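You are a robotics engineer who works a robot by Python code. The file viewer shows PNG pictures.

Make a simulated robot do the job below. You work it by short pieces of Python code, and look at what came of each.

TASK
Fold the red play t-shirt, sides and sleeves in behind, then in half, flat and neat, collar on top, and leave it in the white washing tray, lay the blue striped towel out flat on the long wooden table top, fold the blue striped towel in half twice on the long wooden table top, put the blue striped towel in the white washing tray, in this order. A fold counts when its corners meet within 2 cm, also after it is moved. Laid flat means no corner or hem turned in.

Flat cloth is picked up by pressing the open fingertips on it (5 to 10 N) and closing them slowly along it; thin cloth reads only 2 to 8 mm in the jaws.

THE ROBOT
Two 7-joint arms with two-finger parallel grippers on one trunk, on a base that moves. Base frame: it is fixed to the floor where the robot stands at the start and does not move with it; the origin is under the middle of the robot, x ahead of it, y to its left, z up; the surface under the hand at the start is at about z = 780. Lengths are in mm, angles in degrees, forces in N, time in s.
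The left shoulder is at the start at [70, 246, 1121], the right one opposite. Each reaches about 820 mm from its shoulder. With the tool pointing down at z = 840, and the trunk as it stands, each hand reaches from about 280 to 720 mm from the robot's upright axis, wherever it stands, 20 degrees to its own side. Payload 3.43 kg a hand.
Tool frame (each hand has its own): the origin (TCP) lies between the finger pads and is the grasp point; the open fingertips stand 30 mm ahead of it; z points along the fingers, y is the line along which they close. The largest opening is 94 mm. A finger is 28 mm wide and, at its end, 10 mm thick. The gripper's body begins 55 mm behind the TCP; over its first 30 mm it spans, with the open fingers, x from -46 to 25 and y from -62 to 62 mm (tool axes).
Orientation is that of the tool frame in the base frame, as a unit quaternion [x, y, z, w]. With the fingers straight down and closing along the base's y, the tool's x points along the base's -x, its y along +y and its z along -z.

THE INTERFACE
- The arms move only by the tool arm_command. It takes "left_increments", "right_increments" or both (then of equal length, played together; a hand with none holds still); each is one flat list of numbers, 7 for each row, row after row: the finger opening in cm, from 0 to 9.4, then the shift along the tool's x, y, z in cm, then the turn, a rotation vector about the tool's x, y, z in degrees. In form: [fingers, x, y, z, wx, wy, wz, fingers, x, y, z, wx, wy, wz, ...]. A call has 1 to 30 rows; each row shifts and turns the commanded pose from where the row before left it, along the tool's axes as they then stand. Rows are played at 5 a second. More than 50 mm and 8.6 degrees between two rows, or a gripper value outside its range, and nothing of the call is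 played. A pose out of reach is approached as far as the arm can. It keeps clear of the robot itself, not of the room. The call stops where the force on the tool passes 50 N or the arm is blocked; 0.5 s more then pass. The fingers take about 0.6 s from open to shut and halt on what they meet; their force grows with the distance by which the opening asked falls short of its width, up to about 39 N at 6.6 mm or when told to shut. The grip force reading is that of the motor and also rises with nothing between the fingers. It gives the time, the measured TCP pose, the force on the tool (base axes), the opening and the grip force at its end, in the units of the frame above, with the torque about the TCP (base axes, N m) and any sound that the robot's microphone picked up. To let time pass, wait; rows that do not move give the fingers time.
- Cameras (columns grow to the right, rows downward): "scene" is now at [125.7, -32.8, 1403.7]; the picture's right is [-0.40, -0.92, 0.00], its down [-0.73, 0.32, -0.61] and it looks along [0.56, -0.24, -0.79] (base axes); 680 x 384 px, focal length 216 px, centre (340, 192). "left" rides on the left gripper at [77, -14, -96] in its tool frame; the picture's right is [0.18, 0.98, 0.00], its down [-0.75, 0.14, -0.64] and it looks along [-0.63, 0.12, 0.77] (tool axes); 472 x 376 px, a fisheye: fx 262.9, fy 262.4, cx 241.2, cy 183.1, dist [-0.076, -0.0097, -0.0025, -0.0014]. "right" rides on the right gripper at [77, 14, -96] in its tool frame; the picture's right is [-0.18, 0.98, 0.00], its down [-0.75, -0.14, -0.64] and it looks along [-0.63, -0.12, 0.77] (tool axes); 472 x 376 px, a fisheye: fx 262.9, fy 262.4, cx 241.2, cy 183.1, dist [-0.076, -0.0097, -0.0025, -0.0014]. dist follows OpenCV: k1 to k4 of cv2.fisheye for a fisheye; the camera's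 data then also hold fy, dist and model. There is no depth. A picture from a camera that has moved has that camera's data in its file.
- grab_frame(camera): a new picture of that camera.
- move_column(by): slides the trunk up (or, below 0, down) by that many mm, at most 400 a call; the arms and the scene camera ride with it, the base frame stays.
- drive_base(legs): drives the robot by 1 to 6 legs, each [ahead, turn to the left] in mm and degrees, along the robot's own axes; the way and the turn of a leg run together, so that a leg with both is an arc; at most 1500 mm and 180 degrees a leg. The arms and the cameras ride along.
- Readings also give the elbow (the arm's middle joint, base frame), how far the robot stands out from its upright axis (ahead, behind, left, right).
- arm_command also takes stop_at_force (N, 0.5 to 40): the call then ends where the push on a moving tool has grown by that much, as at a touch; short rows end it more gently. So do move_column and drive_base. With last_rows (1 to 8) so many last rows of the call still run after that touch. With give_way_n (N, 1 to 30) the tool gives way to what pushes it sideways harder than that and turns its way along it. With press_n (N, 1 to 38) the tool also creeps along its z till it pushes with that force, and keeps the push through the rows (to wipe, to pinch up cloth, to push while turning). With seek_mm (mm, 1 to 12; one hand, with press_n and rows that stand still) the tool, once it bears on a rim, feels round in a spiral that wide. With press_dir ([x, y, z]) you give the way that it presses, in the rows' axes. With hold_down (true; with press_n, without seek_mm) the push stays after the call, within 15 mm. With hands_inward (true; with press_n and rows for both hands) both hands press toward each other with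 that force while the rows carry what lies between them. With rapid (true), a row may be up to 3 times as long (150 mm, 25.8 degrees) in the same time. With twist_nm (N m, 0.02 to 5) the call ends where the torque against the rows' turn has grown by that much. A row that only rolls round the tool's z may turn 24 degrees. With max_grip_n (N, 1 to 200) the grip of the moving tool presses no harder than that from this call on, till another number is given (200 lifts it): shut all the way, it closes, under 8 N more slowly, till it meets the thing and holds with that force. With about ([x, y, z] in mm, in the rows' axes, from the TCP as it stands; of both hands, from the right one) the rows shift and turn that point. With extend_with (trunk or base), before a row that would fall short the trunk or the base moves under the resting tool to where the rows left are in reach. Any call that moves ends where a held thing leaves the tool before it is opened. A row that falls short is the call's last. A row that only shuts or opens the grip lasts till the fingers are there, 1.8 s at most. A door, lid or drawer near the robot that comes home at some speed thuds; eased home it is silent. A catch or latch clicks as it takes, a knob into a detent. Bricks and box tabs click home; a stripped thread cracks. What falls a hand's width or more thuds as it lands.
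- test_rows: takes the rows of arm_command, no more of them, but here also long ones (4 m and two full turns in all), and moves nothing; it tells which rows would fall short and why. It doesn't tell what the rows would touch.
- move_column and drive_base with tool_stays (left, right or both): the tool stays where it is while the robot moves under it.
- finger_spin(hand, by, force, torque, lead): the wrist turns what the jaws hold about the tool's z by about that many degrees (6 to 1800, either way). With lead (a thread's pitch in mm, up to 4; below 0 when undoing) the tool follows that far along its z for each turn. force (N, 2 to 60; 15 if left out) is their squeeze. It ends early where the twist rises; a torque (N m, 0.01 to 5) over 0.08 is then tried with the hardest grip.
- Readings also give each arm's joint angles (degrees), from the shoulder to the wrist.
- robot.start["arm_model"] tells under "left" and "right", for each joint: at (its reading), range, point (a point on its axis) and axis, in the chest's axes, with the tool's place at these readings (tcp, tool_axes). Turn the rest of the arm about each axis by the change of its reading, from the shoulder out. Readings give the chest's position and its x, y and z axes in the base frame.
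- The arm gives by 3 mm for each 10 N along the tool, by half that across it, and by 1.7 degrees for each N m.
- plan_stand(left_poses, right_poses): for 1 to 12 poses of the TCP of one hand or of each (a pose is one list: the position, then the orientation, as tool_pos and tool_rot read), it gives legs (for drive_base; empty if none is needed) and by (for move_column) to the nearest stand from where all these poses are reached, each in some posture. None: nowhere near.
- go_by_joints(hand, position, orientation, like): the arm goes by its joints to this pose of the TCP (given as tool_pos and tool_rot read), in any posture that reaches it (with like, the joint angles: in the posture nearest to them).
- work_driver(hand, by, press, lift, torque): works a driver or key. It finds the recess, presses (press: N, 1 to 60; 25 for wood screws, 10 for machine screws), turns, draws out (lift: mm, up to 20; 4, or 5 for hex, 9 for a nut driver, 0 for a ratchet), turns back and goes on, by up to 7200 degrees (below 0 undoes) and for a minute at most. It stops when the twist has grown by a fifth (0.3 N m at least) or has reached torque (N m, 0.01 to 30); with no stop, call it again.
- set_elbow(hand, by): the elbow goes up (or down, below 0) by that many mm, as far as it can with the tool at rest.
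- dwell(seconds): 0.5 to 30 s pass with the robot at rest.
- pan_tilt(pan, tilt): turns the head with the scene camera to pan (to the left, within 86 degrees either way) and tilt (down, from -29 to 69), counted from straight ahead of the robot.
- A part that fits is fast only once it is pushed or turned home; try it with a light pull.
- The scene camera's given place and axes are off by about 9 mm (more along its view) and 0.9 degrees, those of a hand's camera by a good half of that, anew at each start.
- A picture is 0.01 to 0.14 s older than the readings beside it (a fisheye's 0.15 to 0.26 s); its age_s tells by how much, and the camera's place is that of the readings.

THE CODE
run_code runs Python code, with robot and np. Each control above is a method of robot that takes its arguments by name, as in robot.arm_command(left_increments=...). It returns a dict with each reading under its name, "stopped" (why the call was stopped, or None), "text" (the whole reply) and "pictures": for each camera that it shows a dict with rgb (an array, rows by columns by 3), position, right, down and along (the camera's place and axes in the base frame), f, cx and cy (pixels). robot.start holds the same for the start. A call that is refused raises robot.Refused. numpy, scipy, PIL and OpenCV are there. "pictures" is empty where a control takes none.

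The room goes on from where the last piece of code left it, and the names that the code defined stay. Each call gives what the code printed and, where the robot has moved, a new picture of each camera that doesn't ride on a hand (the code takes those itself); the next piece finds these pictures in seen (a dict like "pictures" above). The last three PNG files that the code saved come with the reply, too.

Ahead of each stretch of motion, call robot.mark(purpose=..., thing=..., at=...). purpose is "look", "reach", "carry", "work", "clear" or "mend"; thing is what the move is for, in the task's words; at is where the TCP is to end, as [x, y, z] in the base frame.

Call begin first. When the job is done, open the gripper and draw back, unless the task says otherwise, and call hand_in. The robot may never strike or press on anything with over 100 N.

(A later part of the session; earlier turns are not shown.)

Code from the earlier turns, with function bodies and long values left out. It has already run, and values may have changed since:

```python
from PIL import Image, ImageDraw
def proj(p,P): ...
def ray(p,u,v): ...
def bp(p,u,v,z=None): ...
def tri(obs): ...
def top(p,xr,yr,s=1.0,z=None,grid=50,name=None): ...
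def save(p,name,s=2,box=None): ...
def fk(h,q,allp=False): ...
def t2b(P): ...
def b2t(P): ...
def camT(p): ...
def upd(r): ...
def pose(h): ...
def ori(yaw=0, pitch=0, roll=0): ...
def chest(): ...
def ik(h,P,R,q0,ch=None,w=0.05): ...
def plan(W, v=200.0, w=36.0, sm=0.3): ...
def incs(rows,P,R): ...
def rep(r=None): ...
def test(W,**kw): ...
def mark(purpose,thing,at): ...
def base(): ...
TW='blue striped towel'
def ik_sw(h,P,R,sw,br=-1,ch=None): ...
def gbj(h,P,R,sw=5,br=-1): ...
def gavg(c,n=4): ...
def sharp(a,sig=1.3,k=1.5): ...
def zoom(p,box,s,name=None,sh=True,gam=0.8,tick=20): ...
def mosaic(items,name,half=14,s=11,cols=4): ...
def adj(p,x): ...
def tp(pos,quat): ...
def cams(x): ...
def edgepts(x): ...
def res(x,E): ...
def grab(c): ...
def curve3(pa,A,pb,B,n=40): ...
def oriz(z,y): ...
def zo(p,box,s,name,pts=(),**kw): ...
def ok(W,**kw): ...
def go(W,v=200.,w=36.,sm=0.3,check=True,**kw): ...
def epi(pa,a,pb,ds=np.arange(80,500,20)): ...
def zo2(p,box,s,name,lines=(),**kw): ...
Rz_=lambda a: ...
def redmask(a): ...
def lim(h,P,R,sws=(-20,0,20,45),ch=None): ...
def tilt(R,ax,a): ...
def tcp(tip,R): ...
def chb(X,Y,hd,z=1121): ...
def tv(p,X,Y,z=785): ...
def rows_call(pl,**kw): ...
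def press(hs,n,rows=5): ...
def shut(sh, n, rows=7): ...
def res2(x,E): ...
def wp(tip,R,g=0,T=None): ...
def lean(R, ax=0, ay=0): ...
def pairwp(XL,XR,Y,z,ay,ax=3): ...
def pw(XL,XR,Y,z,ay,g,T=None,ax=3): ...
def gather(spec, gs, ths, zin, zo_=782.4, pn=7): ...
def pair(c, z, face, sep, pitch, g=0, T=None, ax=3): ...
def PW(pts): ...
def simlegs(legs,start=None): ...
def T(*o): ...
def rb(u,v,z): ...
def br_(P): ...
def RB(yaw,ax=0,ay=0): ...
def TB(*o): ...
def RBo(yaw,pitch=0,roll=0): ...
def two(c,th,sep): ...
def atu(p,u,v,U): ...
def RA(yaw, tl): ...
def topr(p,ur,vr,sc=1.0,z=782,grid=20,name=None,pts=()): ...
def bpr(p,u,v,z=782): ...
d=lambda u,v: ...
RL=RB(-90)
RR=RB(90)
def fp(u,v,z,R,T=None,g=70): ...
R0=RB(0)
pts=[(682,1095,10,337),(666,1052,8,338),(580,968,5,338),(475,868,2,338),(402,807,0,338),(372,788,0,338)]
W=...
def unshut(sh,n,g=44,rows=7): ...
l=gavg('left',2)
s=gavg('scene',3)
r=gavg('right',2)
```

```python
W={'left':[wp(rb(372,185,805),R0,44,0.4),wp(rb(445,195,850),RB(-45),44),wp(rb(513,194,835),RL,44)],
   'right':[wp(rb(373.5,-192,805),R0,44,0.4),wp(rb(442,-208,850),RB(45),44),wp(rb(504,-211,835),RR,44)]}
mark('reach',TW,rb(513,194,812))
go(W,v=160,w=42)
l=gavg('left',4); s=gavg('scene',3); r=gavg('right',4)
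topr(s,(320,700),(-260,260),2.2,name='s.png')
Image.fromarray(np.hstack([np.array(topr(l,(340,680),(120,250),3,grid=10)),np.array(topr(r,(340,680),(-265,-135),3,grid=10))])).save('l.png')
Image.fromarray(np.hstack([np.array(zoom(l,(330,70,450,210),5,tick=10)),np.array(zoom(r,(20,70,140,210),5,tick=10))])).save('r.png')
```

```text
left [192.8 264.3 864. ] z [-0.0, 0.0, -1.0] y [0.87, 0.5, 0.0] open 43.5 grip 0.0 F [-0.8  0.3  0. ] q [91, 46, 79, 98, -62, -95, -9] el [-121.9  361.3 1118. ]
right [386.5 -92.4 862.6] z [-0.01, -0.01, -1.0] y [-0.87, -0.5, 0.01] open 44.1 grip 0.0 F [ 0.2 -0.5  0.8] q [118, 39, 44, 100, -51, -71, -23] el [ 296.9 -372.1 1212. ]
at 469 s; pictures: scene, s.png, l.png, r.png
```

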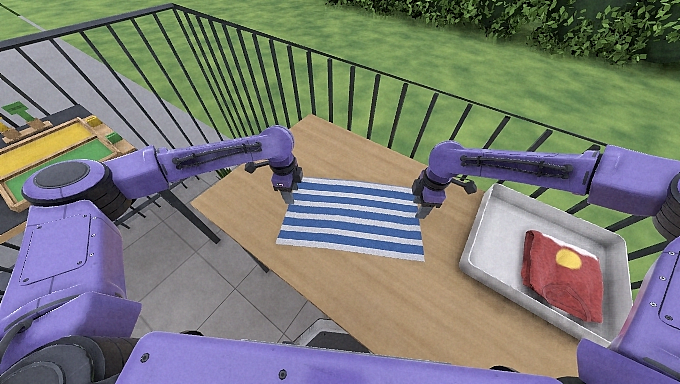

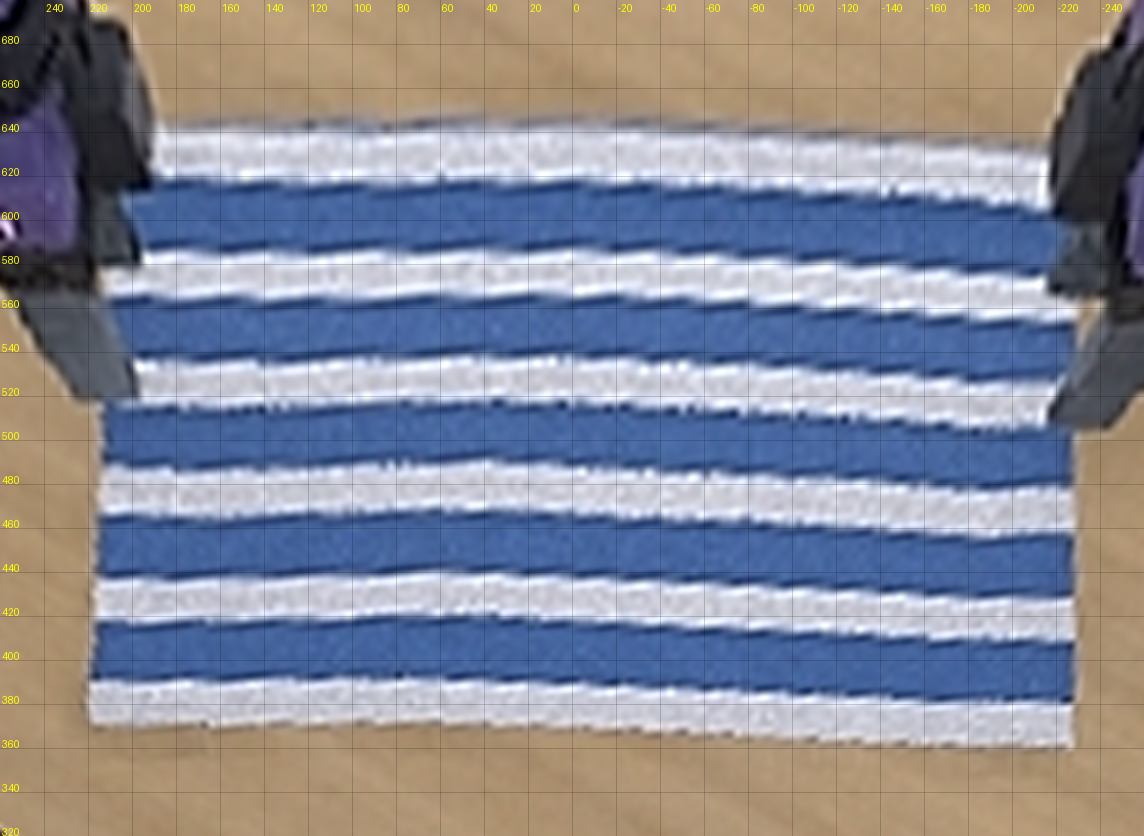

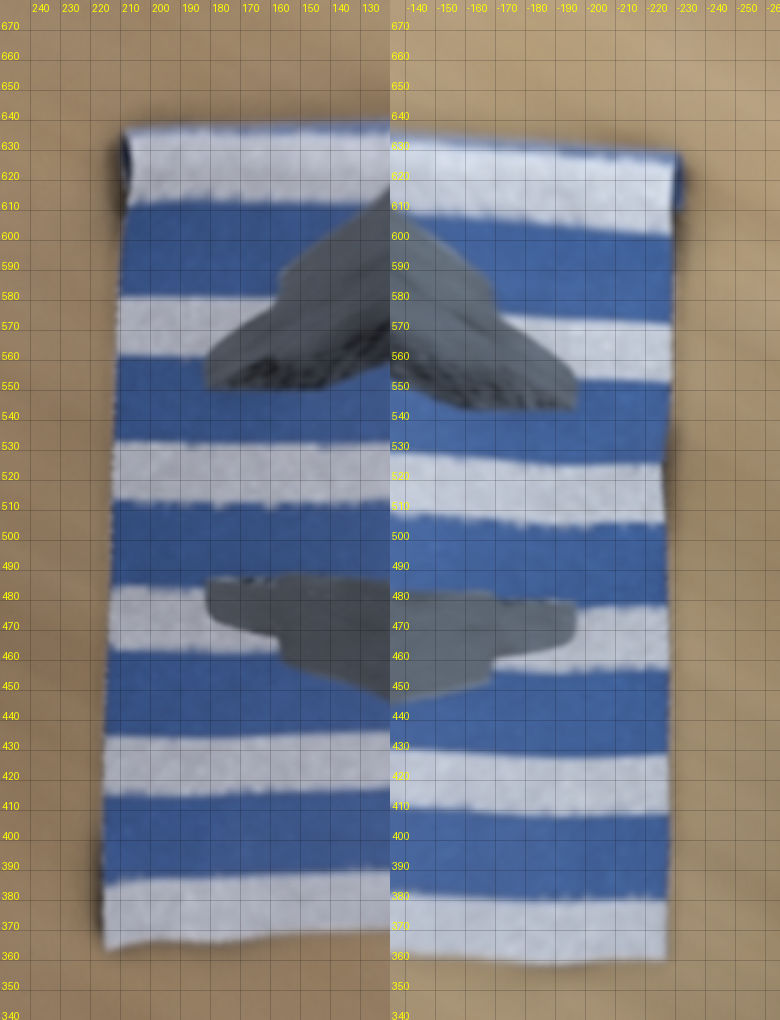

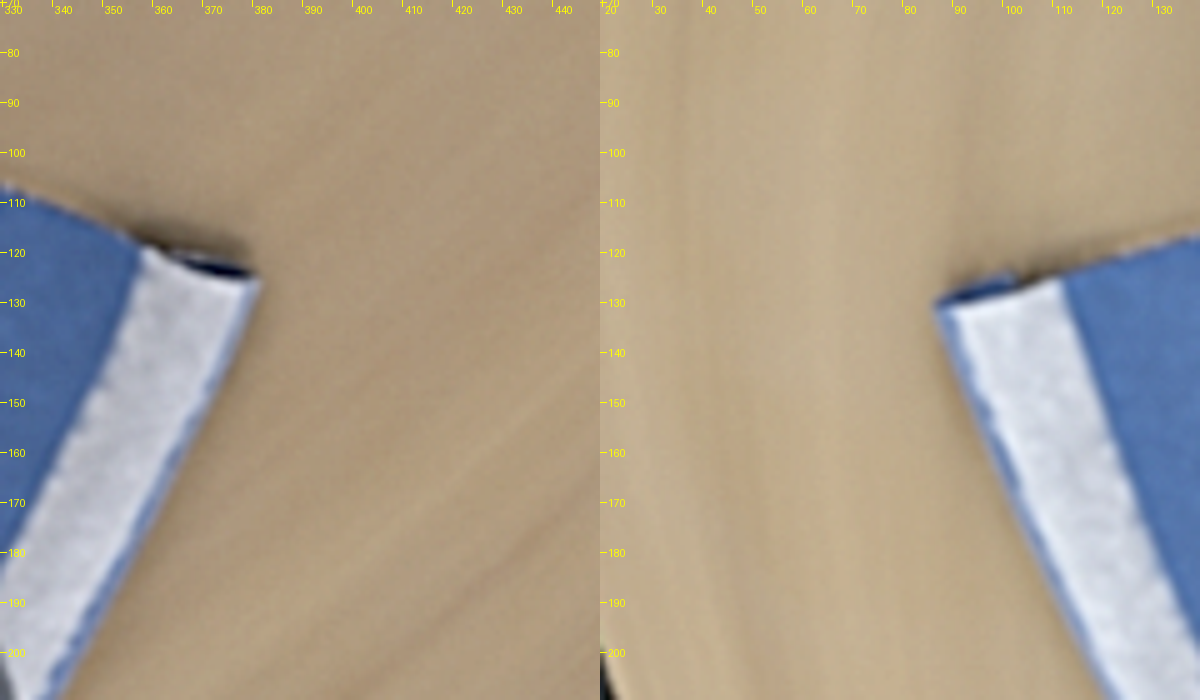

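```python
mark('reach',TW,rb(512.5,195,812))
go({'left':[wp(rb(512.5,195,802),RL,44),wp(rb(512.5,195,784.5),RL,44,0.4)],'right':[wp(rb(505.5,-209,802),RR,44),wp(rb(505.5,-209,784),RR,44,0.4)]},v=90,quiet=True)
press(['left','right'],8,6)
shut({'left':d(0,0),'right':d(0,0)},8,10)
print(br_(pose('left')[0]).round(1),br_(pose('right')[0]).round(1))
l=gavg('left',3); s=gavg('scene',3); r=gavg('right',3)
topr(s,(320,700),(-260,260),2.2,name='s.png')
Image.fromarray(np.hstack([np.array(topr(l,(360,660),(140,250),3,grid=10)),np.array(topr(r,(360,660),(-265,-155),3,grid=10))])).save('l.png')
```

```text
left [191.2 263.8 812.1] z [-0.0, 0.0, -1.0] y [0.87, 0.5, 0.0] open 43.5 grip 0.0 F [0.  0.6 7.8] q [84, 44, 78, 95, -69, -89, -12] el [-116.6  357.8 1093. ]
right [385.6 -89.9 811.6] z [0.0, 0.01, -1.0] y [-0.87, -0.5, -0.0] open 44.1 grip 0.1 F [ 0.1 -0.1  7.2] q [110, 37, 43, 98, -58, -64, -23] el [ 305.3 -358.9 1186. ]
left [191.  263.2 812.1] z [0.0, 0.01, -1.0] y [0.87, 0.49, 0.01] open 3.0 grip 7.0 F [-0.1  0.7  7.6] q [85, 44, 78, 95, -70, -88, -12] el [-116.6  357.8 1094. ]
right [385.  -90.1 811.6] z [0.0, 0.01, -1.0] y [-0.87, -0.49, -0.01] open 3.0 grip 10.2 F [-1.7 -0.6  8.6] q [111, 37, 43, 98, -58, -64, -23] el [ 305.  -357.9 1187. ]
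[511.5 194.5 812.1] [ 505.  -208.5  811.6]
at 480 s; pictures: scene, s.png, l.png
```

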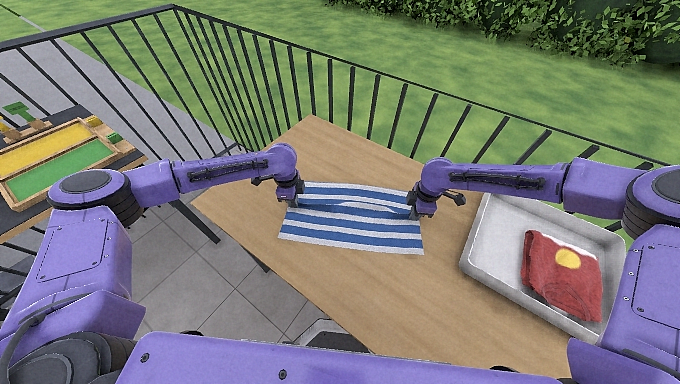

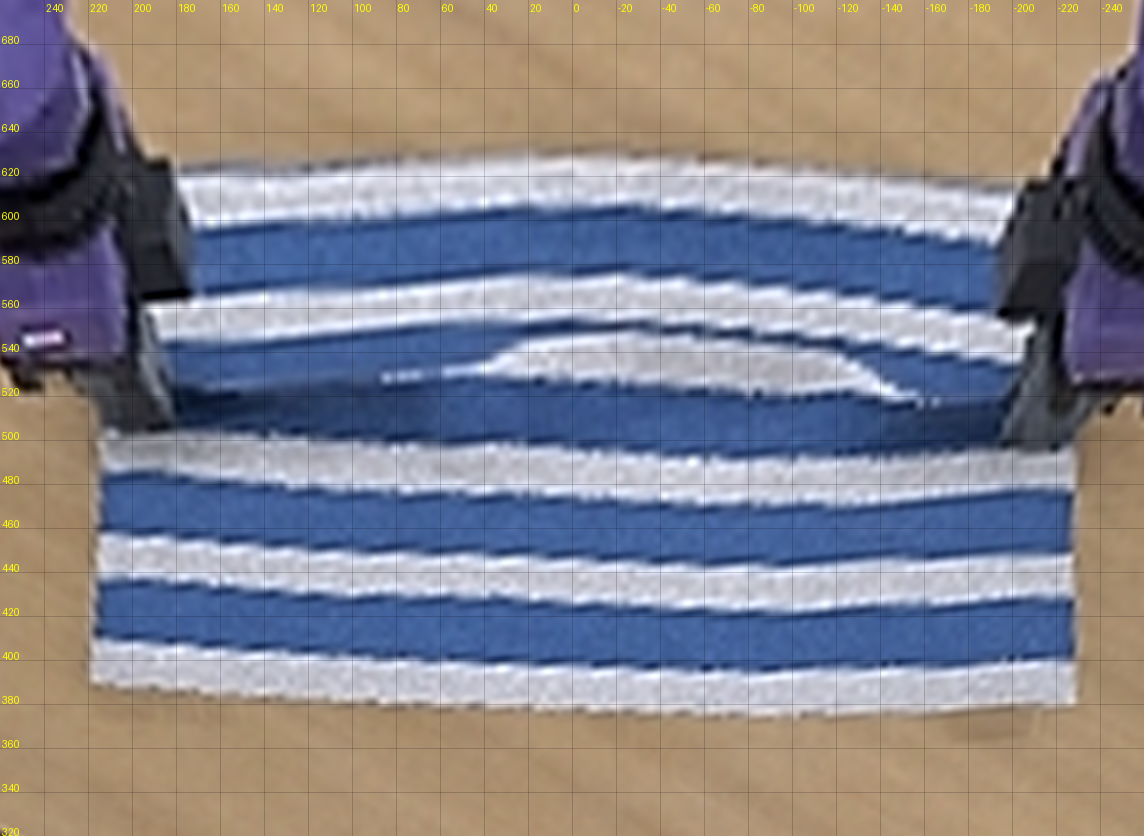

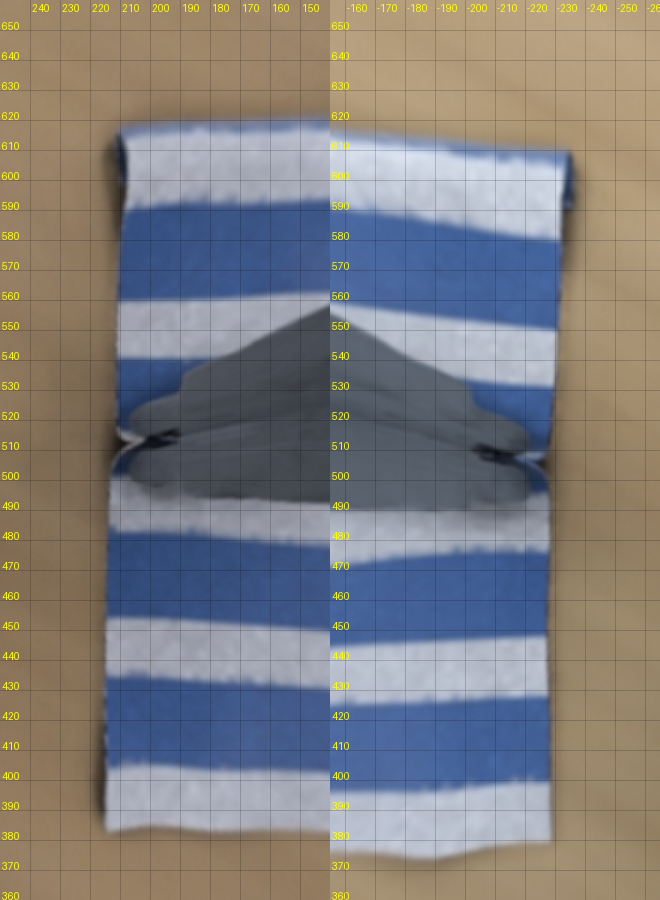

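```python
pts=[(512,508,820,195.5,-209.5,0),(545,542,900,198,-211,6),(615,615,955,199,-212,15)]
W={'left':[wp(rb(ul,a,z),RB(-90,p),0) for ul,ur,z,a,b,p in pts],'right':[wp(rb(ur,b,z),RB(90,p),0) for ul,ur,z,a,b,p in pts]}
mark('work',TW,W['left'][-1][0])
go(W,v=130)
l=grab('left'); s=grab('scene'); r=grab('right')
zoom(s,(270,110,450,220),6,'s.png',tick=10); Image.fromarray(np.hstack([np.array(zoom(l,(130,30,330,240),3.2)),np.array(zoom(r,(130,30,330,240),3.2))])).save('l.png')
```

```text
left [273.2 317.1 978.8] z [0.22, 0.12, -0.97] y [0.84, 0.48, 0.25] open 3.0 grip 6.0 F [-0.2 -0.3  0. ] q [99, 40, 84, 85, -64, -96, -16] el [ -99.   348.7 1155. ]
right [477.  -41.6 979.6] z [0.22, 0.12, -0.97] y [-0.84, -0.48, -0.25] open 2.7 grip 10.1 F [ 0.1 -0.4 -0.1] q [123, 35, 50, 86, -50, -74, -28] el [ 285.8 -356.7 1241. ]
at 484 s; pictures: scene, s.png, l.png
```

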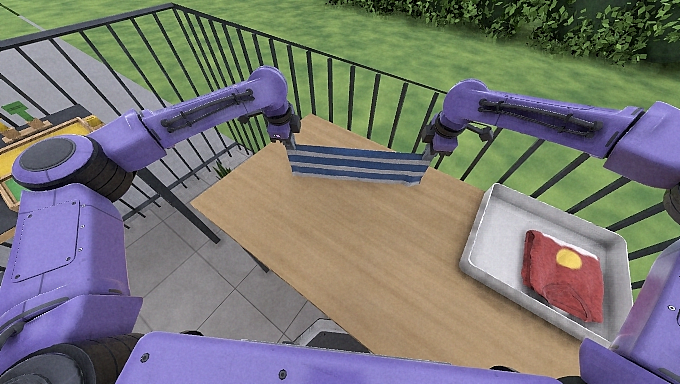

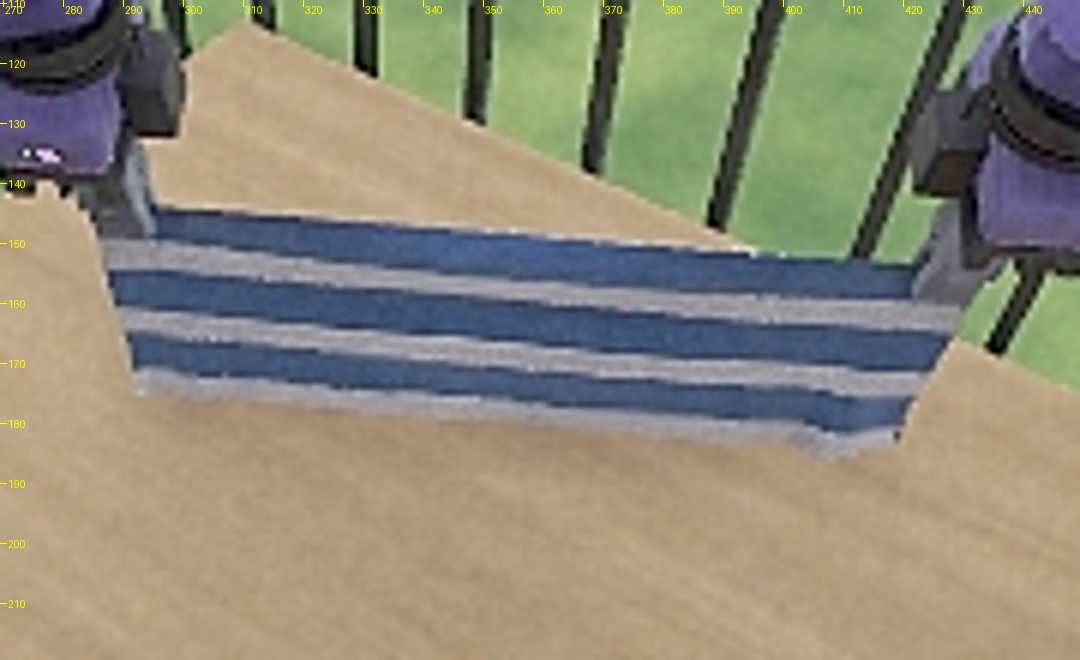

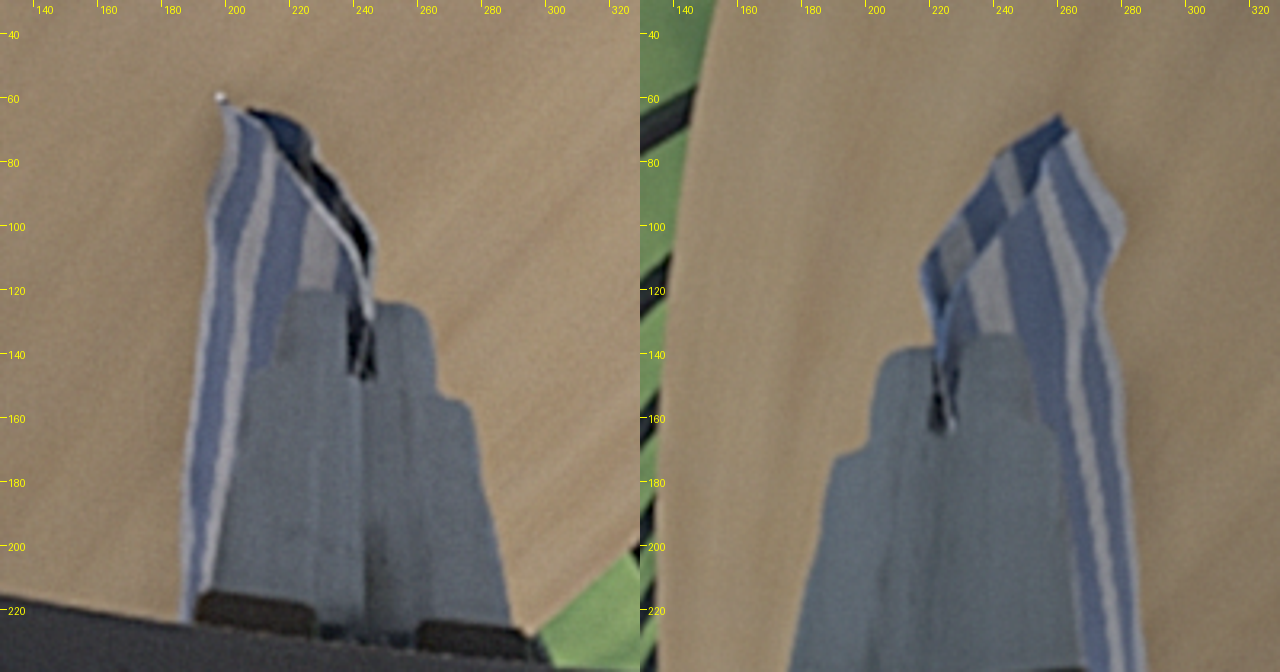

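```python
def sym(pts): return {'left':[wp(rb(u,-7+sp/2,z),RB(-90,p),g,T) for u,z,p,sp,g,T in pts],'right':[wp(rb(u,-7-sp/2,z),RB(90,p),g,T) for u,z,p,sp,g,T in pts]}
W=sym([(470,965,0,412,0,None),(328,945,-16,412,0,1.2)])
mark('work',TW,rb(537,200,813))
go(W,v=170,quiet=True)
l=grab('left'); r=grab('right'); s=grab('scene')
Image.fromarray(np.hstack([np.array(zoom(l,(160,30,330,240),3.2)),np.array(zoom(r,(130,30,300,240),3.2))])).save('r.png')
W=sym([(352,920,-18,412,0,None),(390,884,-22,412,0,None),(462,821,-28,412,0,None),(505,794,-33,412,0,None),(521,789.5,-35,412,0,None)])
go(W,v=110)
l=gavg('left',2); s=gavg('scene',3); r=gavg('right',2)
topr(s,(320,600),(-260,260),2.2,name='s.png')
Image.fromarray(np.hstack([np.array(topr(l,(360,560),(120,250),4,grid=10)),np.array(topr(r,(360,560),(-265,-135),4,grid=10))])).save('l.png')
```

```text
left [211.  280.5 813.1] z [-0.5, -0.29, -0.82] y [0.71, 0.41, -0.58] open 3.0 grip 6.5 F [-0.8 -1.6 -0.1] q [83, 17, 71, 43, -18, -129, -19] el [  -8.5  278.9 1073. ]
right [415.4 -77.1 814. ] z [-0.5, -0.28, -0.82] y [-0.71, -0.41, 0.57] open 2.7 grip 9.8 F [-1.2  0.2 -0.1] q [92, 14, 44, 45, -2, -117, -33] el [ 296.  -241.1 1110. ]
at 492 s; pictures: scene, r.png, s.png, l.png
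```

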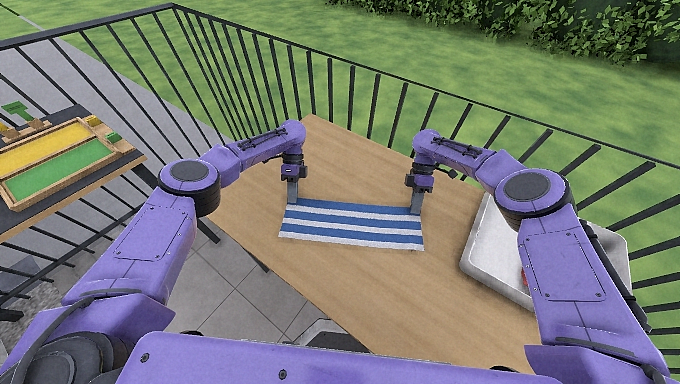

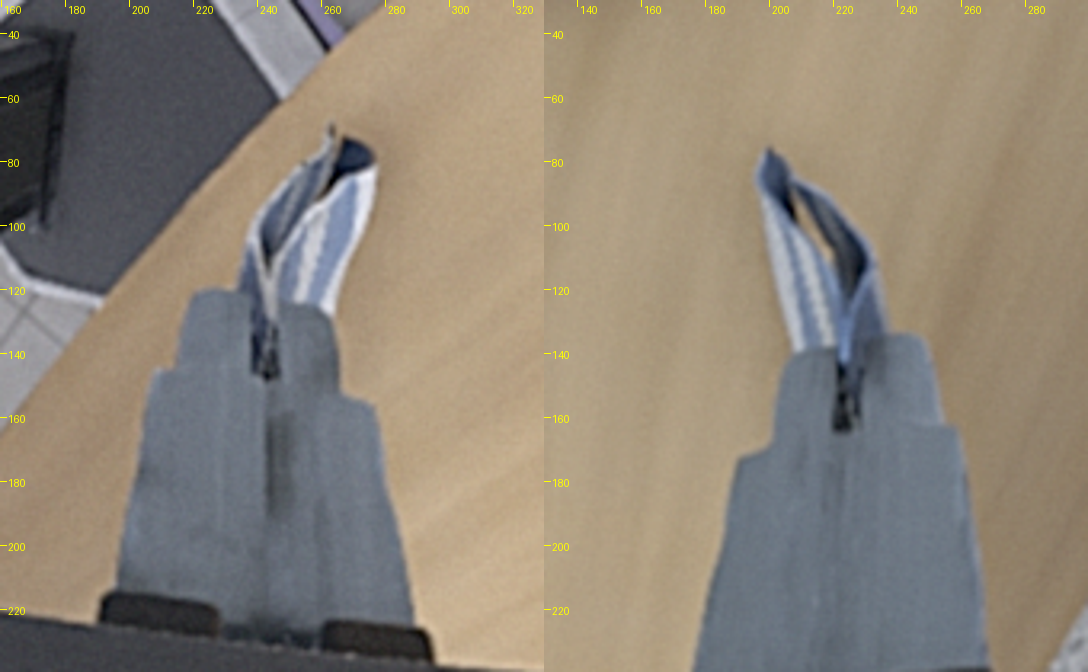

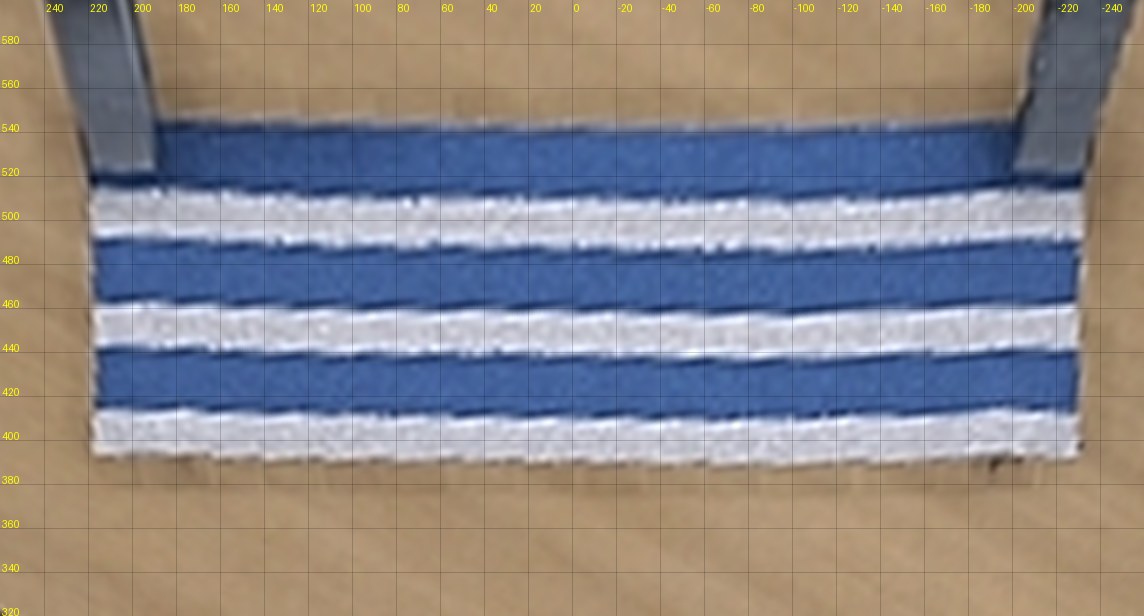

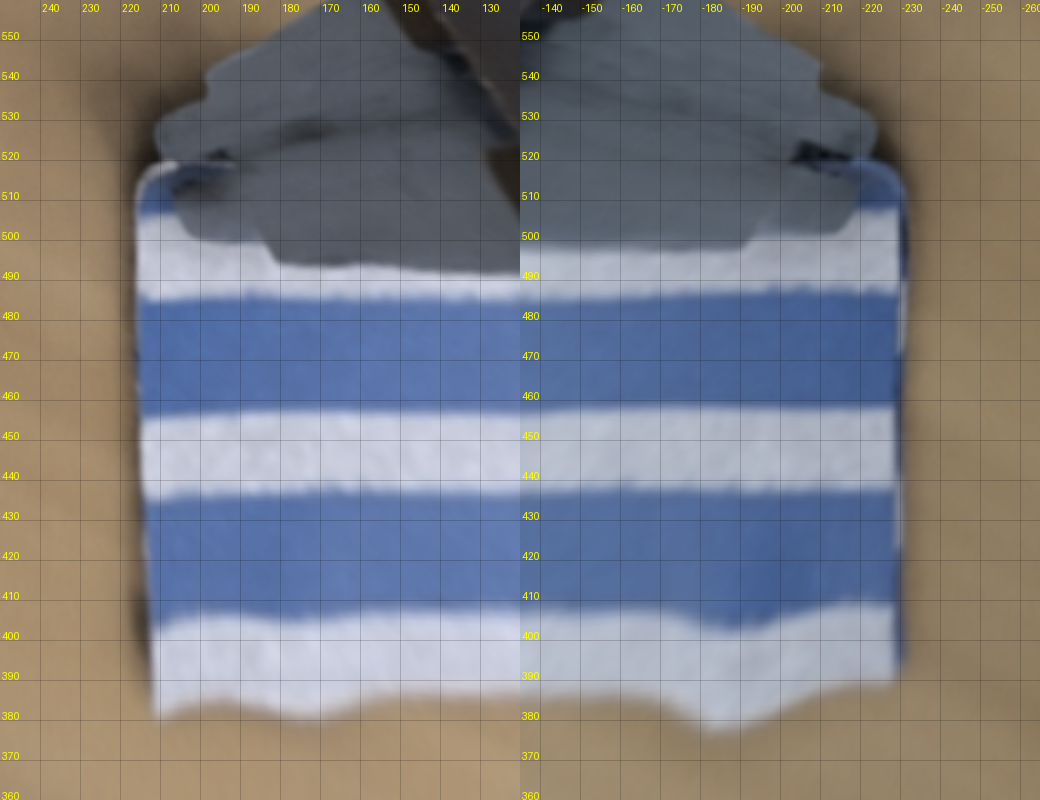

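```python
W=sym([(522,791,-35,410,0,0.3),(524,793.5,-34,410,18,0.6),(560,795,-22,412,20,0.8),(572,850,-12,420,30,0.6)])
mark('clear',TW,W['left'][-1][0])
go(W,v=110)
l=gavg('left',4); s=gavg('scene',4); r=gavg('right',4)
topr(s,(320,600),(-260,260),2.2,name='s.png')
Image.fromarray(np.hstack([np.array(topr(l,(360,560),(120,250),4,grid=10)),np.array(topr(r,(360,560),(-265,-135),4,grid=10))])).save('l.png')
Image.fromarray(np.hstack([np.array(zoom(l,(60,50,260,170),3.2)),np.array(zoom(r,(210,50,410,170),3.2))])).save('r.png')
```

```text
left [245.3 304.  879.4] z [-0.18, -0.1, -0.98] y [0.85, 0.49, -0.21] open 28.8 grip 0.1 F [-0.8 -0.1 -0.5] q [93, 30, 75, 66, -41, -108, -22] el [ -50.9  323.1 1126. ]
right [453.6 -60.4 879.1] z [-0.18, -0.11, -0.98] y [-0.85, -0.48, 0.21] open 28.8 grip 0.1 F [0.2 0.4 0.1] q [108, 24, 45, 66, -24, -91, -36] el [ 301.7 -291.8 1188. ]
at 495 s; pictures: scene, s.png, l.png, r.png
```

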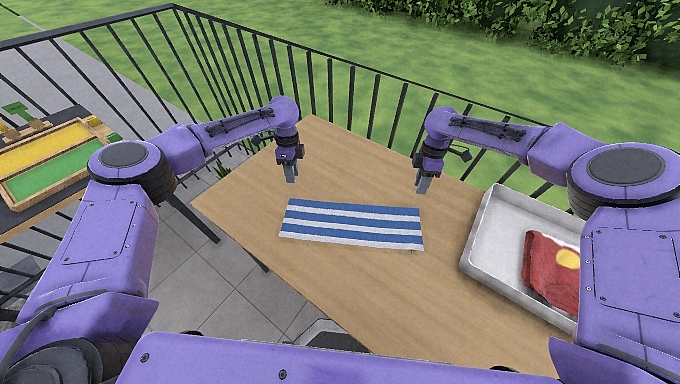

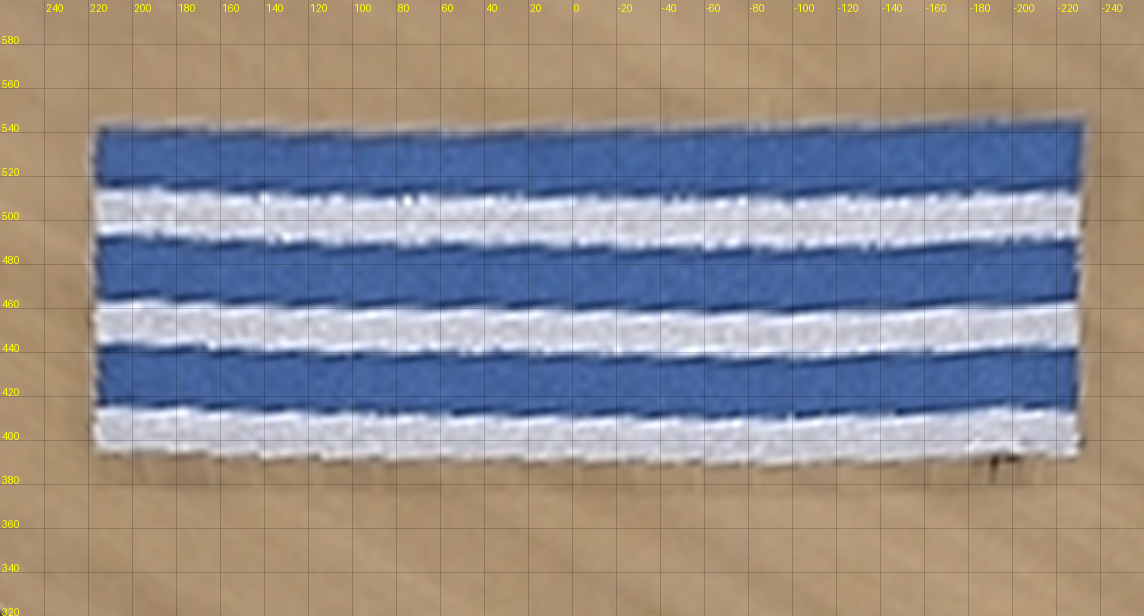

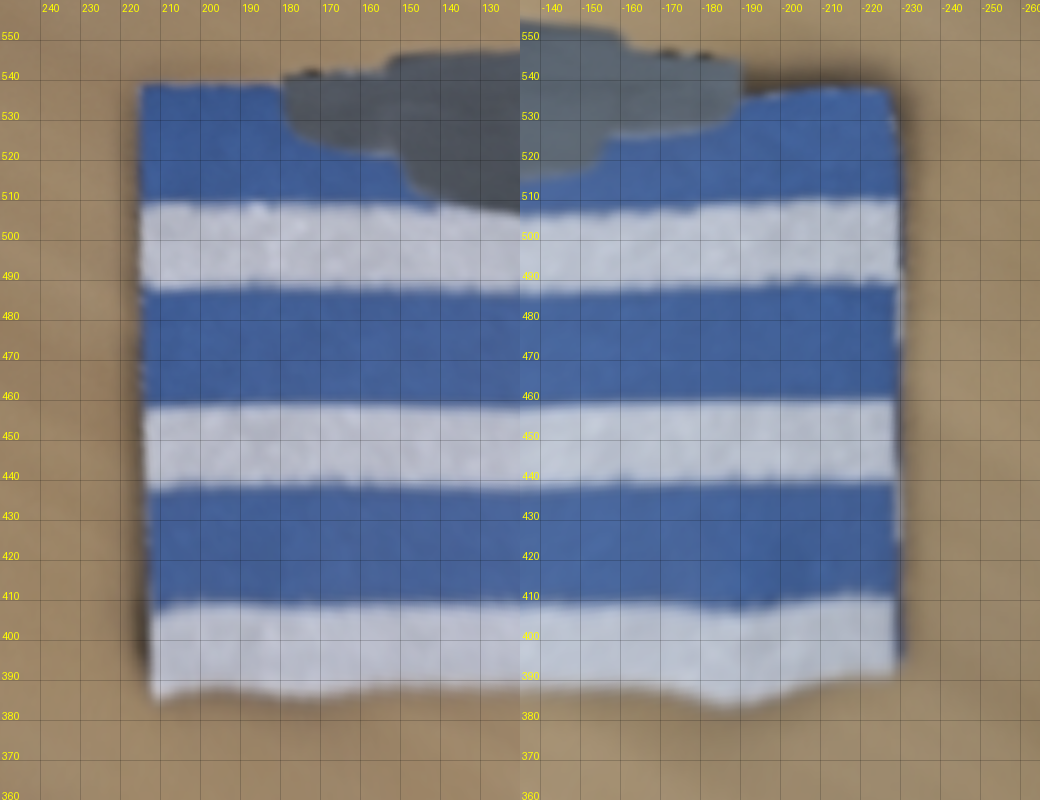

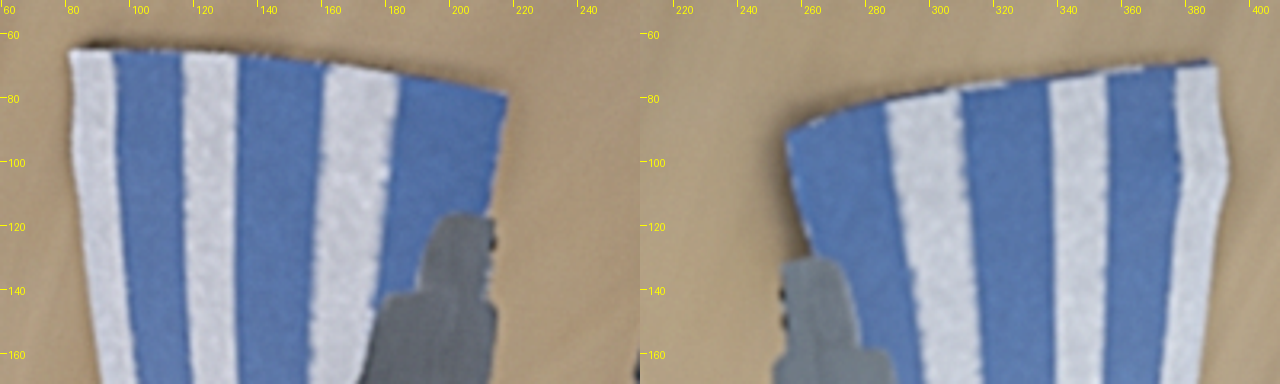

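```python
hd=base()[1]
def pr(u,v,z,f,sep,pitch=0,g=0,T=None,ax=3): return pair(rb(u,v,0)[:2],z,base()[1]+f,sep,pitch,g,T,ax)
A_=[pr(525,-7,870,30,350,0,40),pr(478,-7,860,68,205,0,48),pr(464.5,-7,830,90,131,0,50)]
test(PW(A_),v=160,w=40)
for sep,ax in ((131,3),(124,3),(118,3),(124,0),(112,5)):
    print(sep,ax); test(PW(A_[:2]+[pr(464.5,-7,830,90,sep,0,50,None,ax),pr(464.5,-7,784,90,sep,0,50,None,ax)]),v=160,w=40)
for p in [A_[-1],pr(560,-7,1000,45,131,5),pr(670,-7,1020,0,131,20),pr(420,-7,790,0,131,35)]:
    lim('left',*p[0][:2],sws=(0,20,45)); lim('right',*p[1][:2],sws=(0,20,45))
```

```text
every row is in reach
131 3
every row is in reach
124 3
every row is in reach
118 3
every row is in reach
124 0
every row is in reach
112 5
every row is in reach
left [192.0, 32.0, 860.0] sw0: e0 m36(j4) el[-18, 293, 1091] | sw20: e0 m36(j4) el[-6, 277, 1169] | sw45: e0 m28(j2) el[0, 221, 1253]
right [308.0, 98.0, 860.0] sw0: e0 m36(j2) el[290, -229, 1088] | sw20: e0 m34(j2) el[286, -218, 1143] | sw45: e0 m25(j2) el[259, -191, 1202]
left [268.0, 127.0, 1030.0] sw0: e0 m43(j6) el[-23, 296, 1164] | sw20: e0 m44(j2) el[-36, 283, 1230] | sw45: e0 m36(j2) el[-48, 237, 1300]
right [397.0, 92.0, 1030.0] sw0: e0 m38(j2) el[292, -239, 1165] | sw20: e0 m37(j2) el[281, -240, 1209] | sw45: e0 m31(j2) el[253, -225, 1256]
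left [386.0, 220.0, 1048.0] sw0: e0 m37(j2) el[2, 267, 1169] | sw20: e0 m36(j2) el[-5, 257, 1213] | sw45: e0 m30(j2) el[-8, 226, 1260]
right [453.0, 103.0, 1048.0] sw0: e0 m41(j2) el[296, -251, 1169] | sw20: e0 m39(j2) el[283, -252, 1215] | sw45: e0 m33(j2) el[254, -236, 1264]
left [163.0, 93.0, 815.0] sw0: e0 m15(j4) el[-80, 336, 1065] | sw20: e0 m15(j4) el[-41, 314, 1145] | sw45: e0 m15(j4) el[-5, 247, 1231]
right [230.0, -24.0, 815.0] sw0: e0 m13(j4) el[308, -361, 1066] | sw20: e0 m13(j4) el[311, -315, 1147] | sw45: e0 m13(j4) el[274, -247, 1233]
at 495 s; pictures: scene
```

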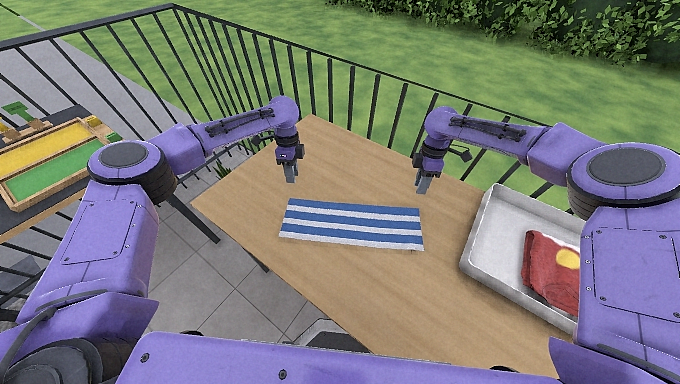

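```python
for sep,ax in ((119,0),(112,0),(106,0),(100,0),(100,3)):
    print(sep,ax,end=' '); test(PW(A_[:2]+[pr(464.5,-7,830,90,sep,0,50,None,ax),pr(464.5,-7,784,90,sep,0,50,None,ax)]),v=160,w=40)
```

```text
119 0 every row is in reach
112 0 every row is in reach
106 0 every row is in reach
100 0 every row is in reach
100 3 every row is in reach
at 495 s; pictures: scene
```

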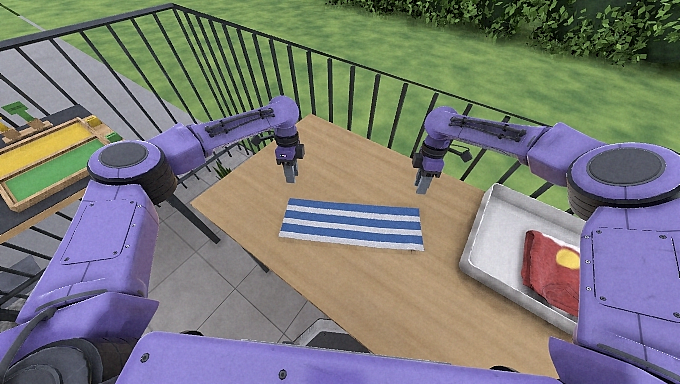

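```python
def pr(u,v,z,f,sep,pitch=0,g=0,T=None,ax=1.5): return pair(rb(u,v,0)[:2],z,base()[1]+f,sep,pitch,g,T,ax)
A_=[pr(525,-7,868,30,350,0,40),pr(478,-7,856,68,205,0,48),pr(465,-7.5,815,90,122,0,50)]
mark('reach',TW,rb(404,-7.5,813))
go(PW(A_),v=160,w=40)
l=gavg('left',3); s=gavg('scene',3); r=gavg('right',3)
zoom(s,(200,110,520,310),3.4,'s.png')
Image.fromarray(np.vstack([np.array(topr(l,(370,470),(-260,240),2.4,grid=10)),np.array(topr(r,(460,560),(-260,240),2.4,grid=10))])).save('l.png')
Image.fromarray(np.hstack([np.array(zoom(l,(0,0,472,376),1.4)),np.array(zoom(r,(0,0,472,376),1.4))])).save('r.png')
```

```text
left [197.3  33.7 845.9] z [0.02, 0.01, -1.0] y [-0.5, 0.87, -0.0] open 48.9 grip 0.1 F [-0.8  0.6  0.6] q [106, 13, 61, 105, -61, -73, 107] el [   1.1  262.  1187. ]
right [303.3  94.1 844.9] z [-0.02, -0.02, -1.0] y [0.5, -0.87, 0.0] open 50.7 grip 0.1 F [ 1.  -0.2  0.3] q [99, 10, 63, 76, -49, -81, -97] el [ 284.  -216.6 1154. ]
at 499 s; pictures: scene, s.png, l.png, r.png
```

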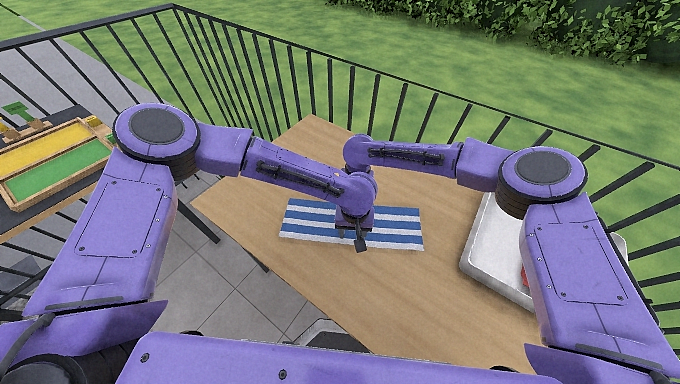

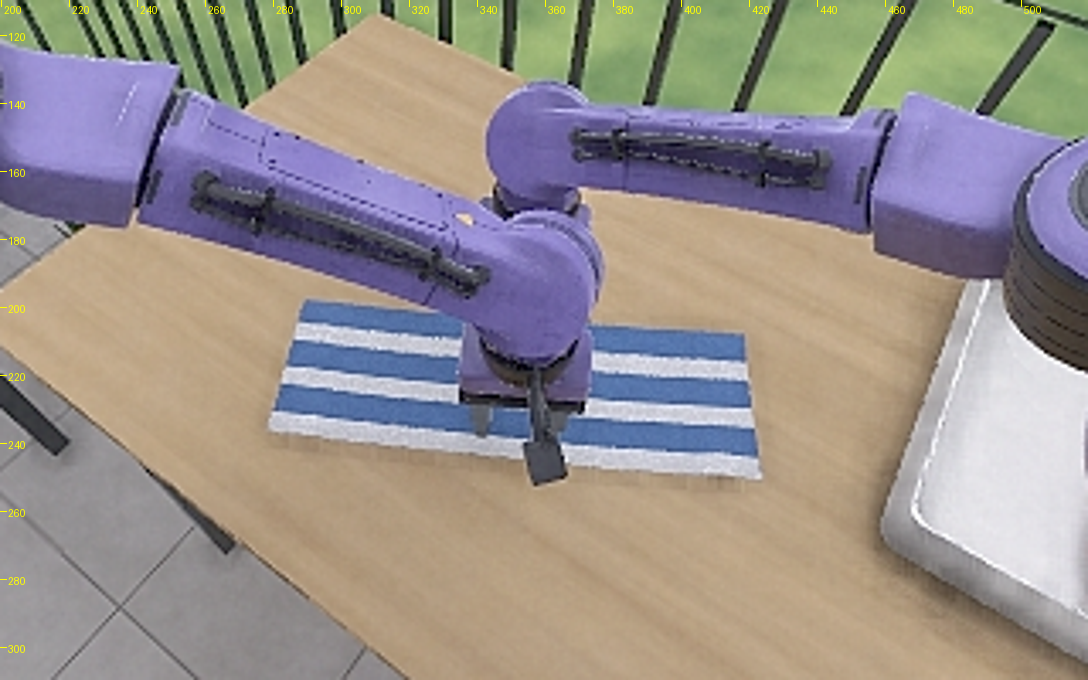

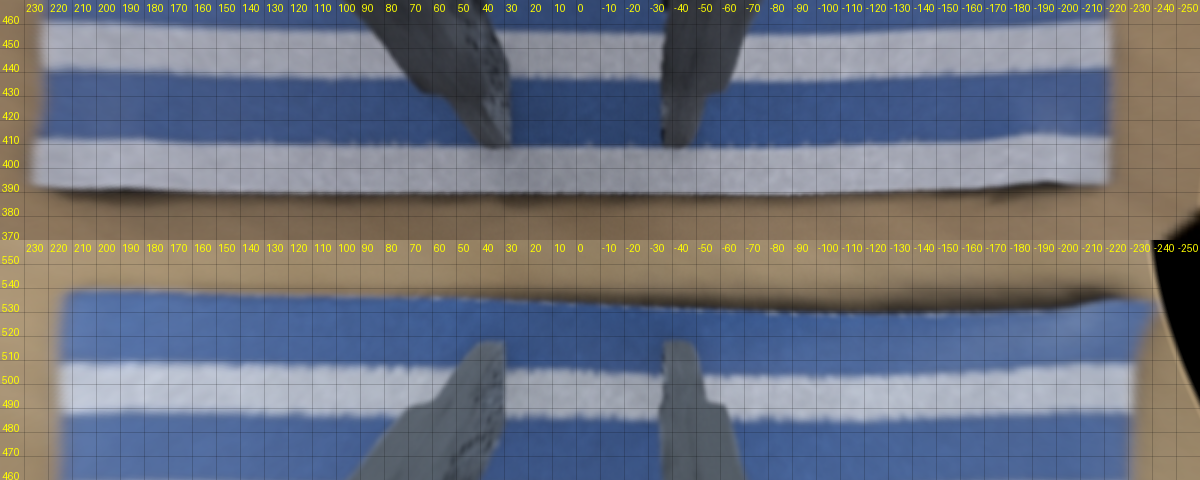

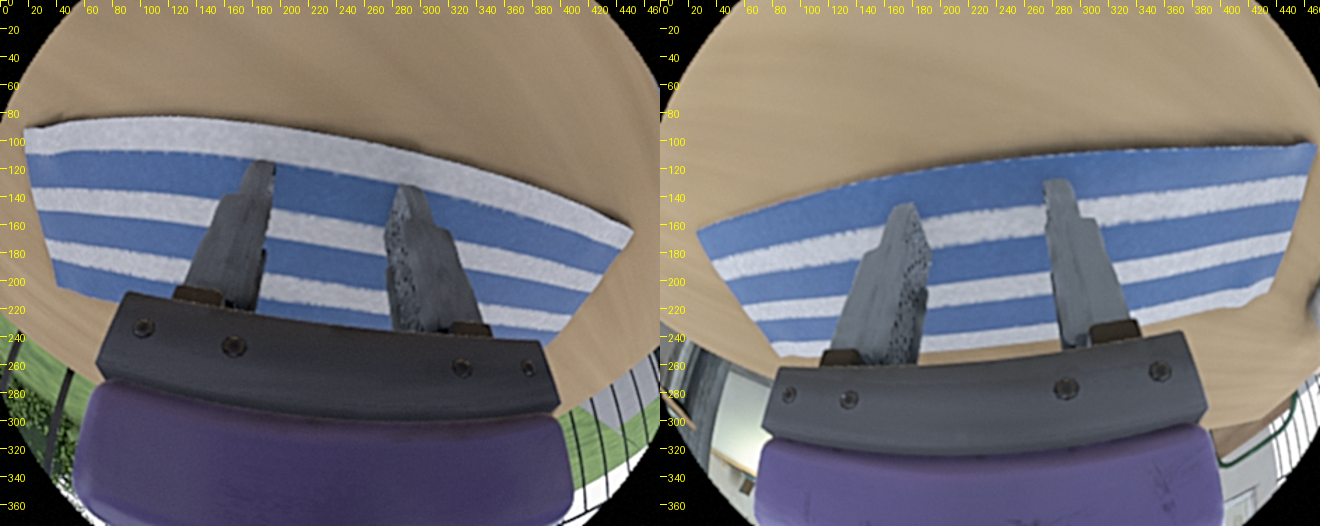

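```python
go(PW([pr(463.5,-7.3,800,90,122,0,50),pr(463.5,-7.3,785.5,90,122,0,50,0.4)]),v=80,quiet=True)
press(['left','right'],9,6)
shut({'left':d(0,0),'right':d(0,0)},9,11)
print(br_(pose('left')[0]).round(1),br_(pose('right')[0]).round(1))
l=gavg('left',3); s=gavg('scene',3); r=gavg('right',3)
topr(s,(320,600),(-260,260),2.2,name='s.png')
Image.fromarray(np.vstack([np.array(zoom(l,(10,80,460,230),2.6)),np.array(zoom(r,(10,80,460,230),2.6))])).save('l.png')
```

```text
left [195.7  33.6 813. ] z [0.02, 0.01, -1.0] y [-0.5, 0.87, 0.0] open 48.9 grip 0.1 F [-0.2  1.3  8.6] q [102, 11, 59, 103, -66, -70, 107] el [   8.6  258.1 1168. ]
right [302.6  95.6 811.7] z [-0.02, -0.01, -1.0] y [0.49, -0.87, -0.0] open 49.5 grip 0.0 F [0.7 0.3 9.3] q [96, 8, 60, 74, -52, -77, -98] el [ 281.3 -208.  1137. ]
left [195.8  33.4 813. ] z [0.03, 0.02, -1.0] y [-0.49, 0.87, -0.0] open 3.3 grip 38.9 F [-0.4  1.2  9.2] q [103, 11, 58, 103, -66, -70, 107] el [   8.9  257.2 1170. ]
right [302.   95.1 811.7] z [-0.01, -0.01, -1.0] y [0.49, -0.87, 0.0] open 3.6 grip 39.0 F [0.5 0.6 9.8] q [96, 8, 60, 74, -52, -77, -98] el [ 281.2 -207.9 1138. ]
[401.8  -7.5 813. ] [524.6  -6.5 811.7]
at 507 s; pictures: scene, s.png, l.png
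```

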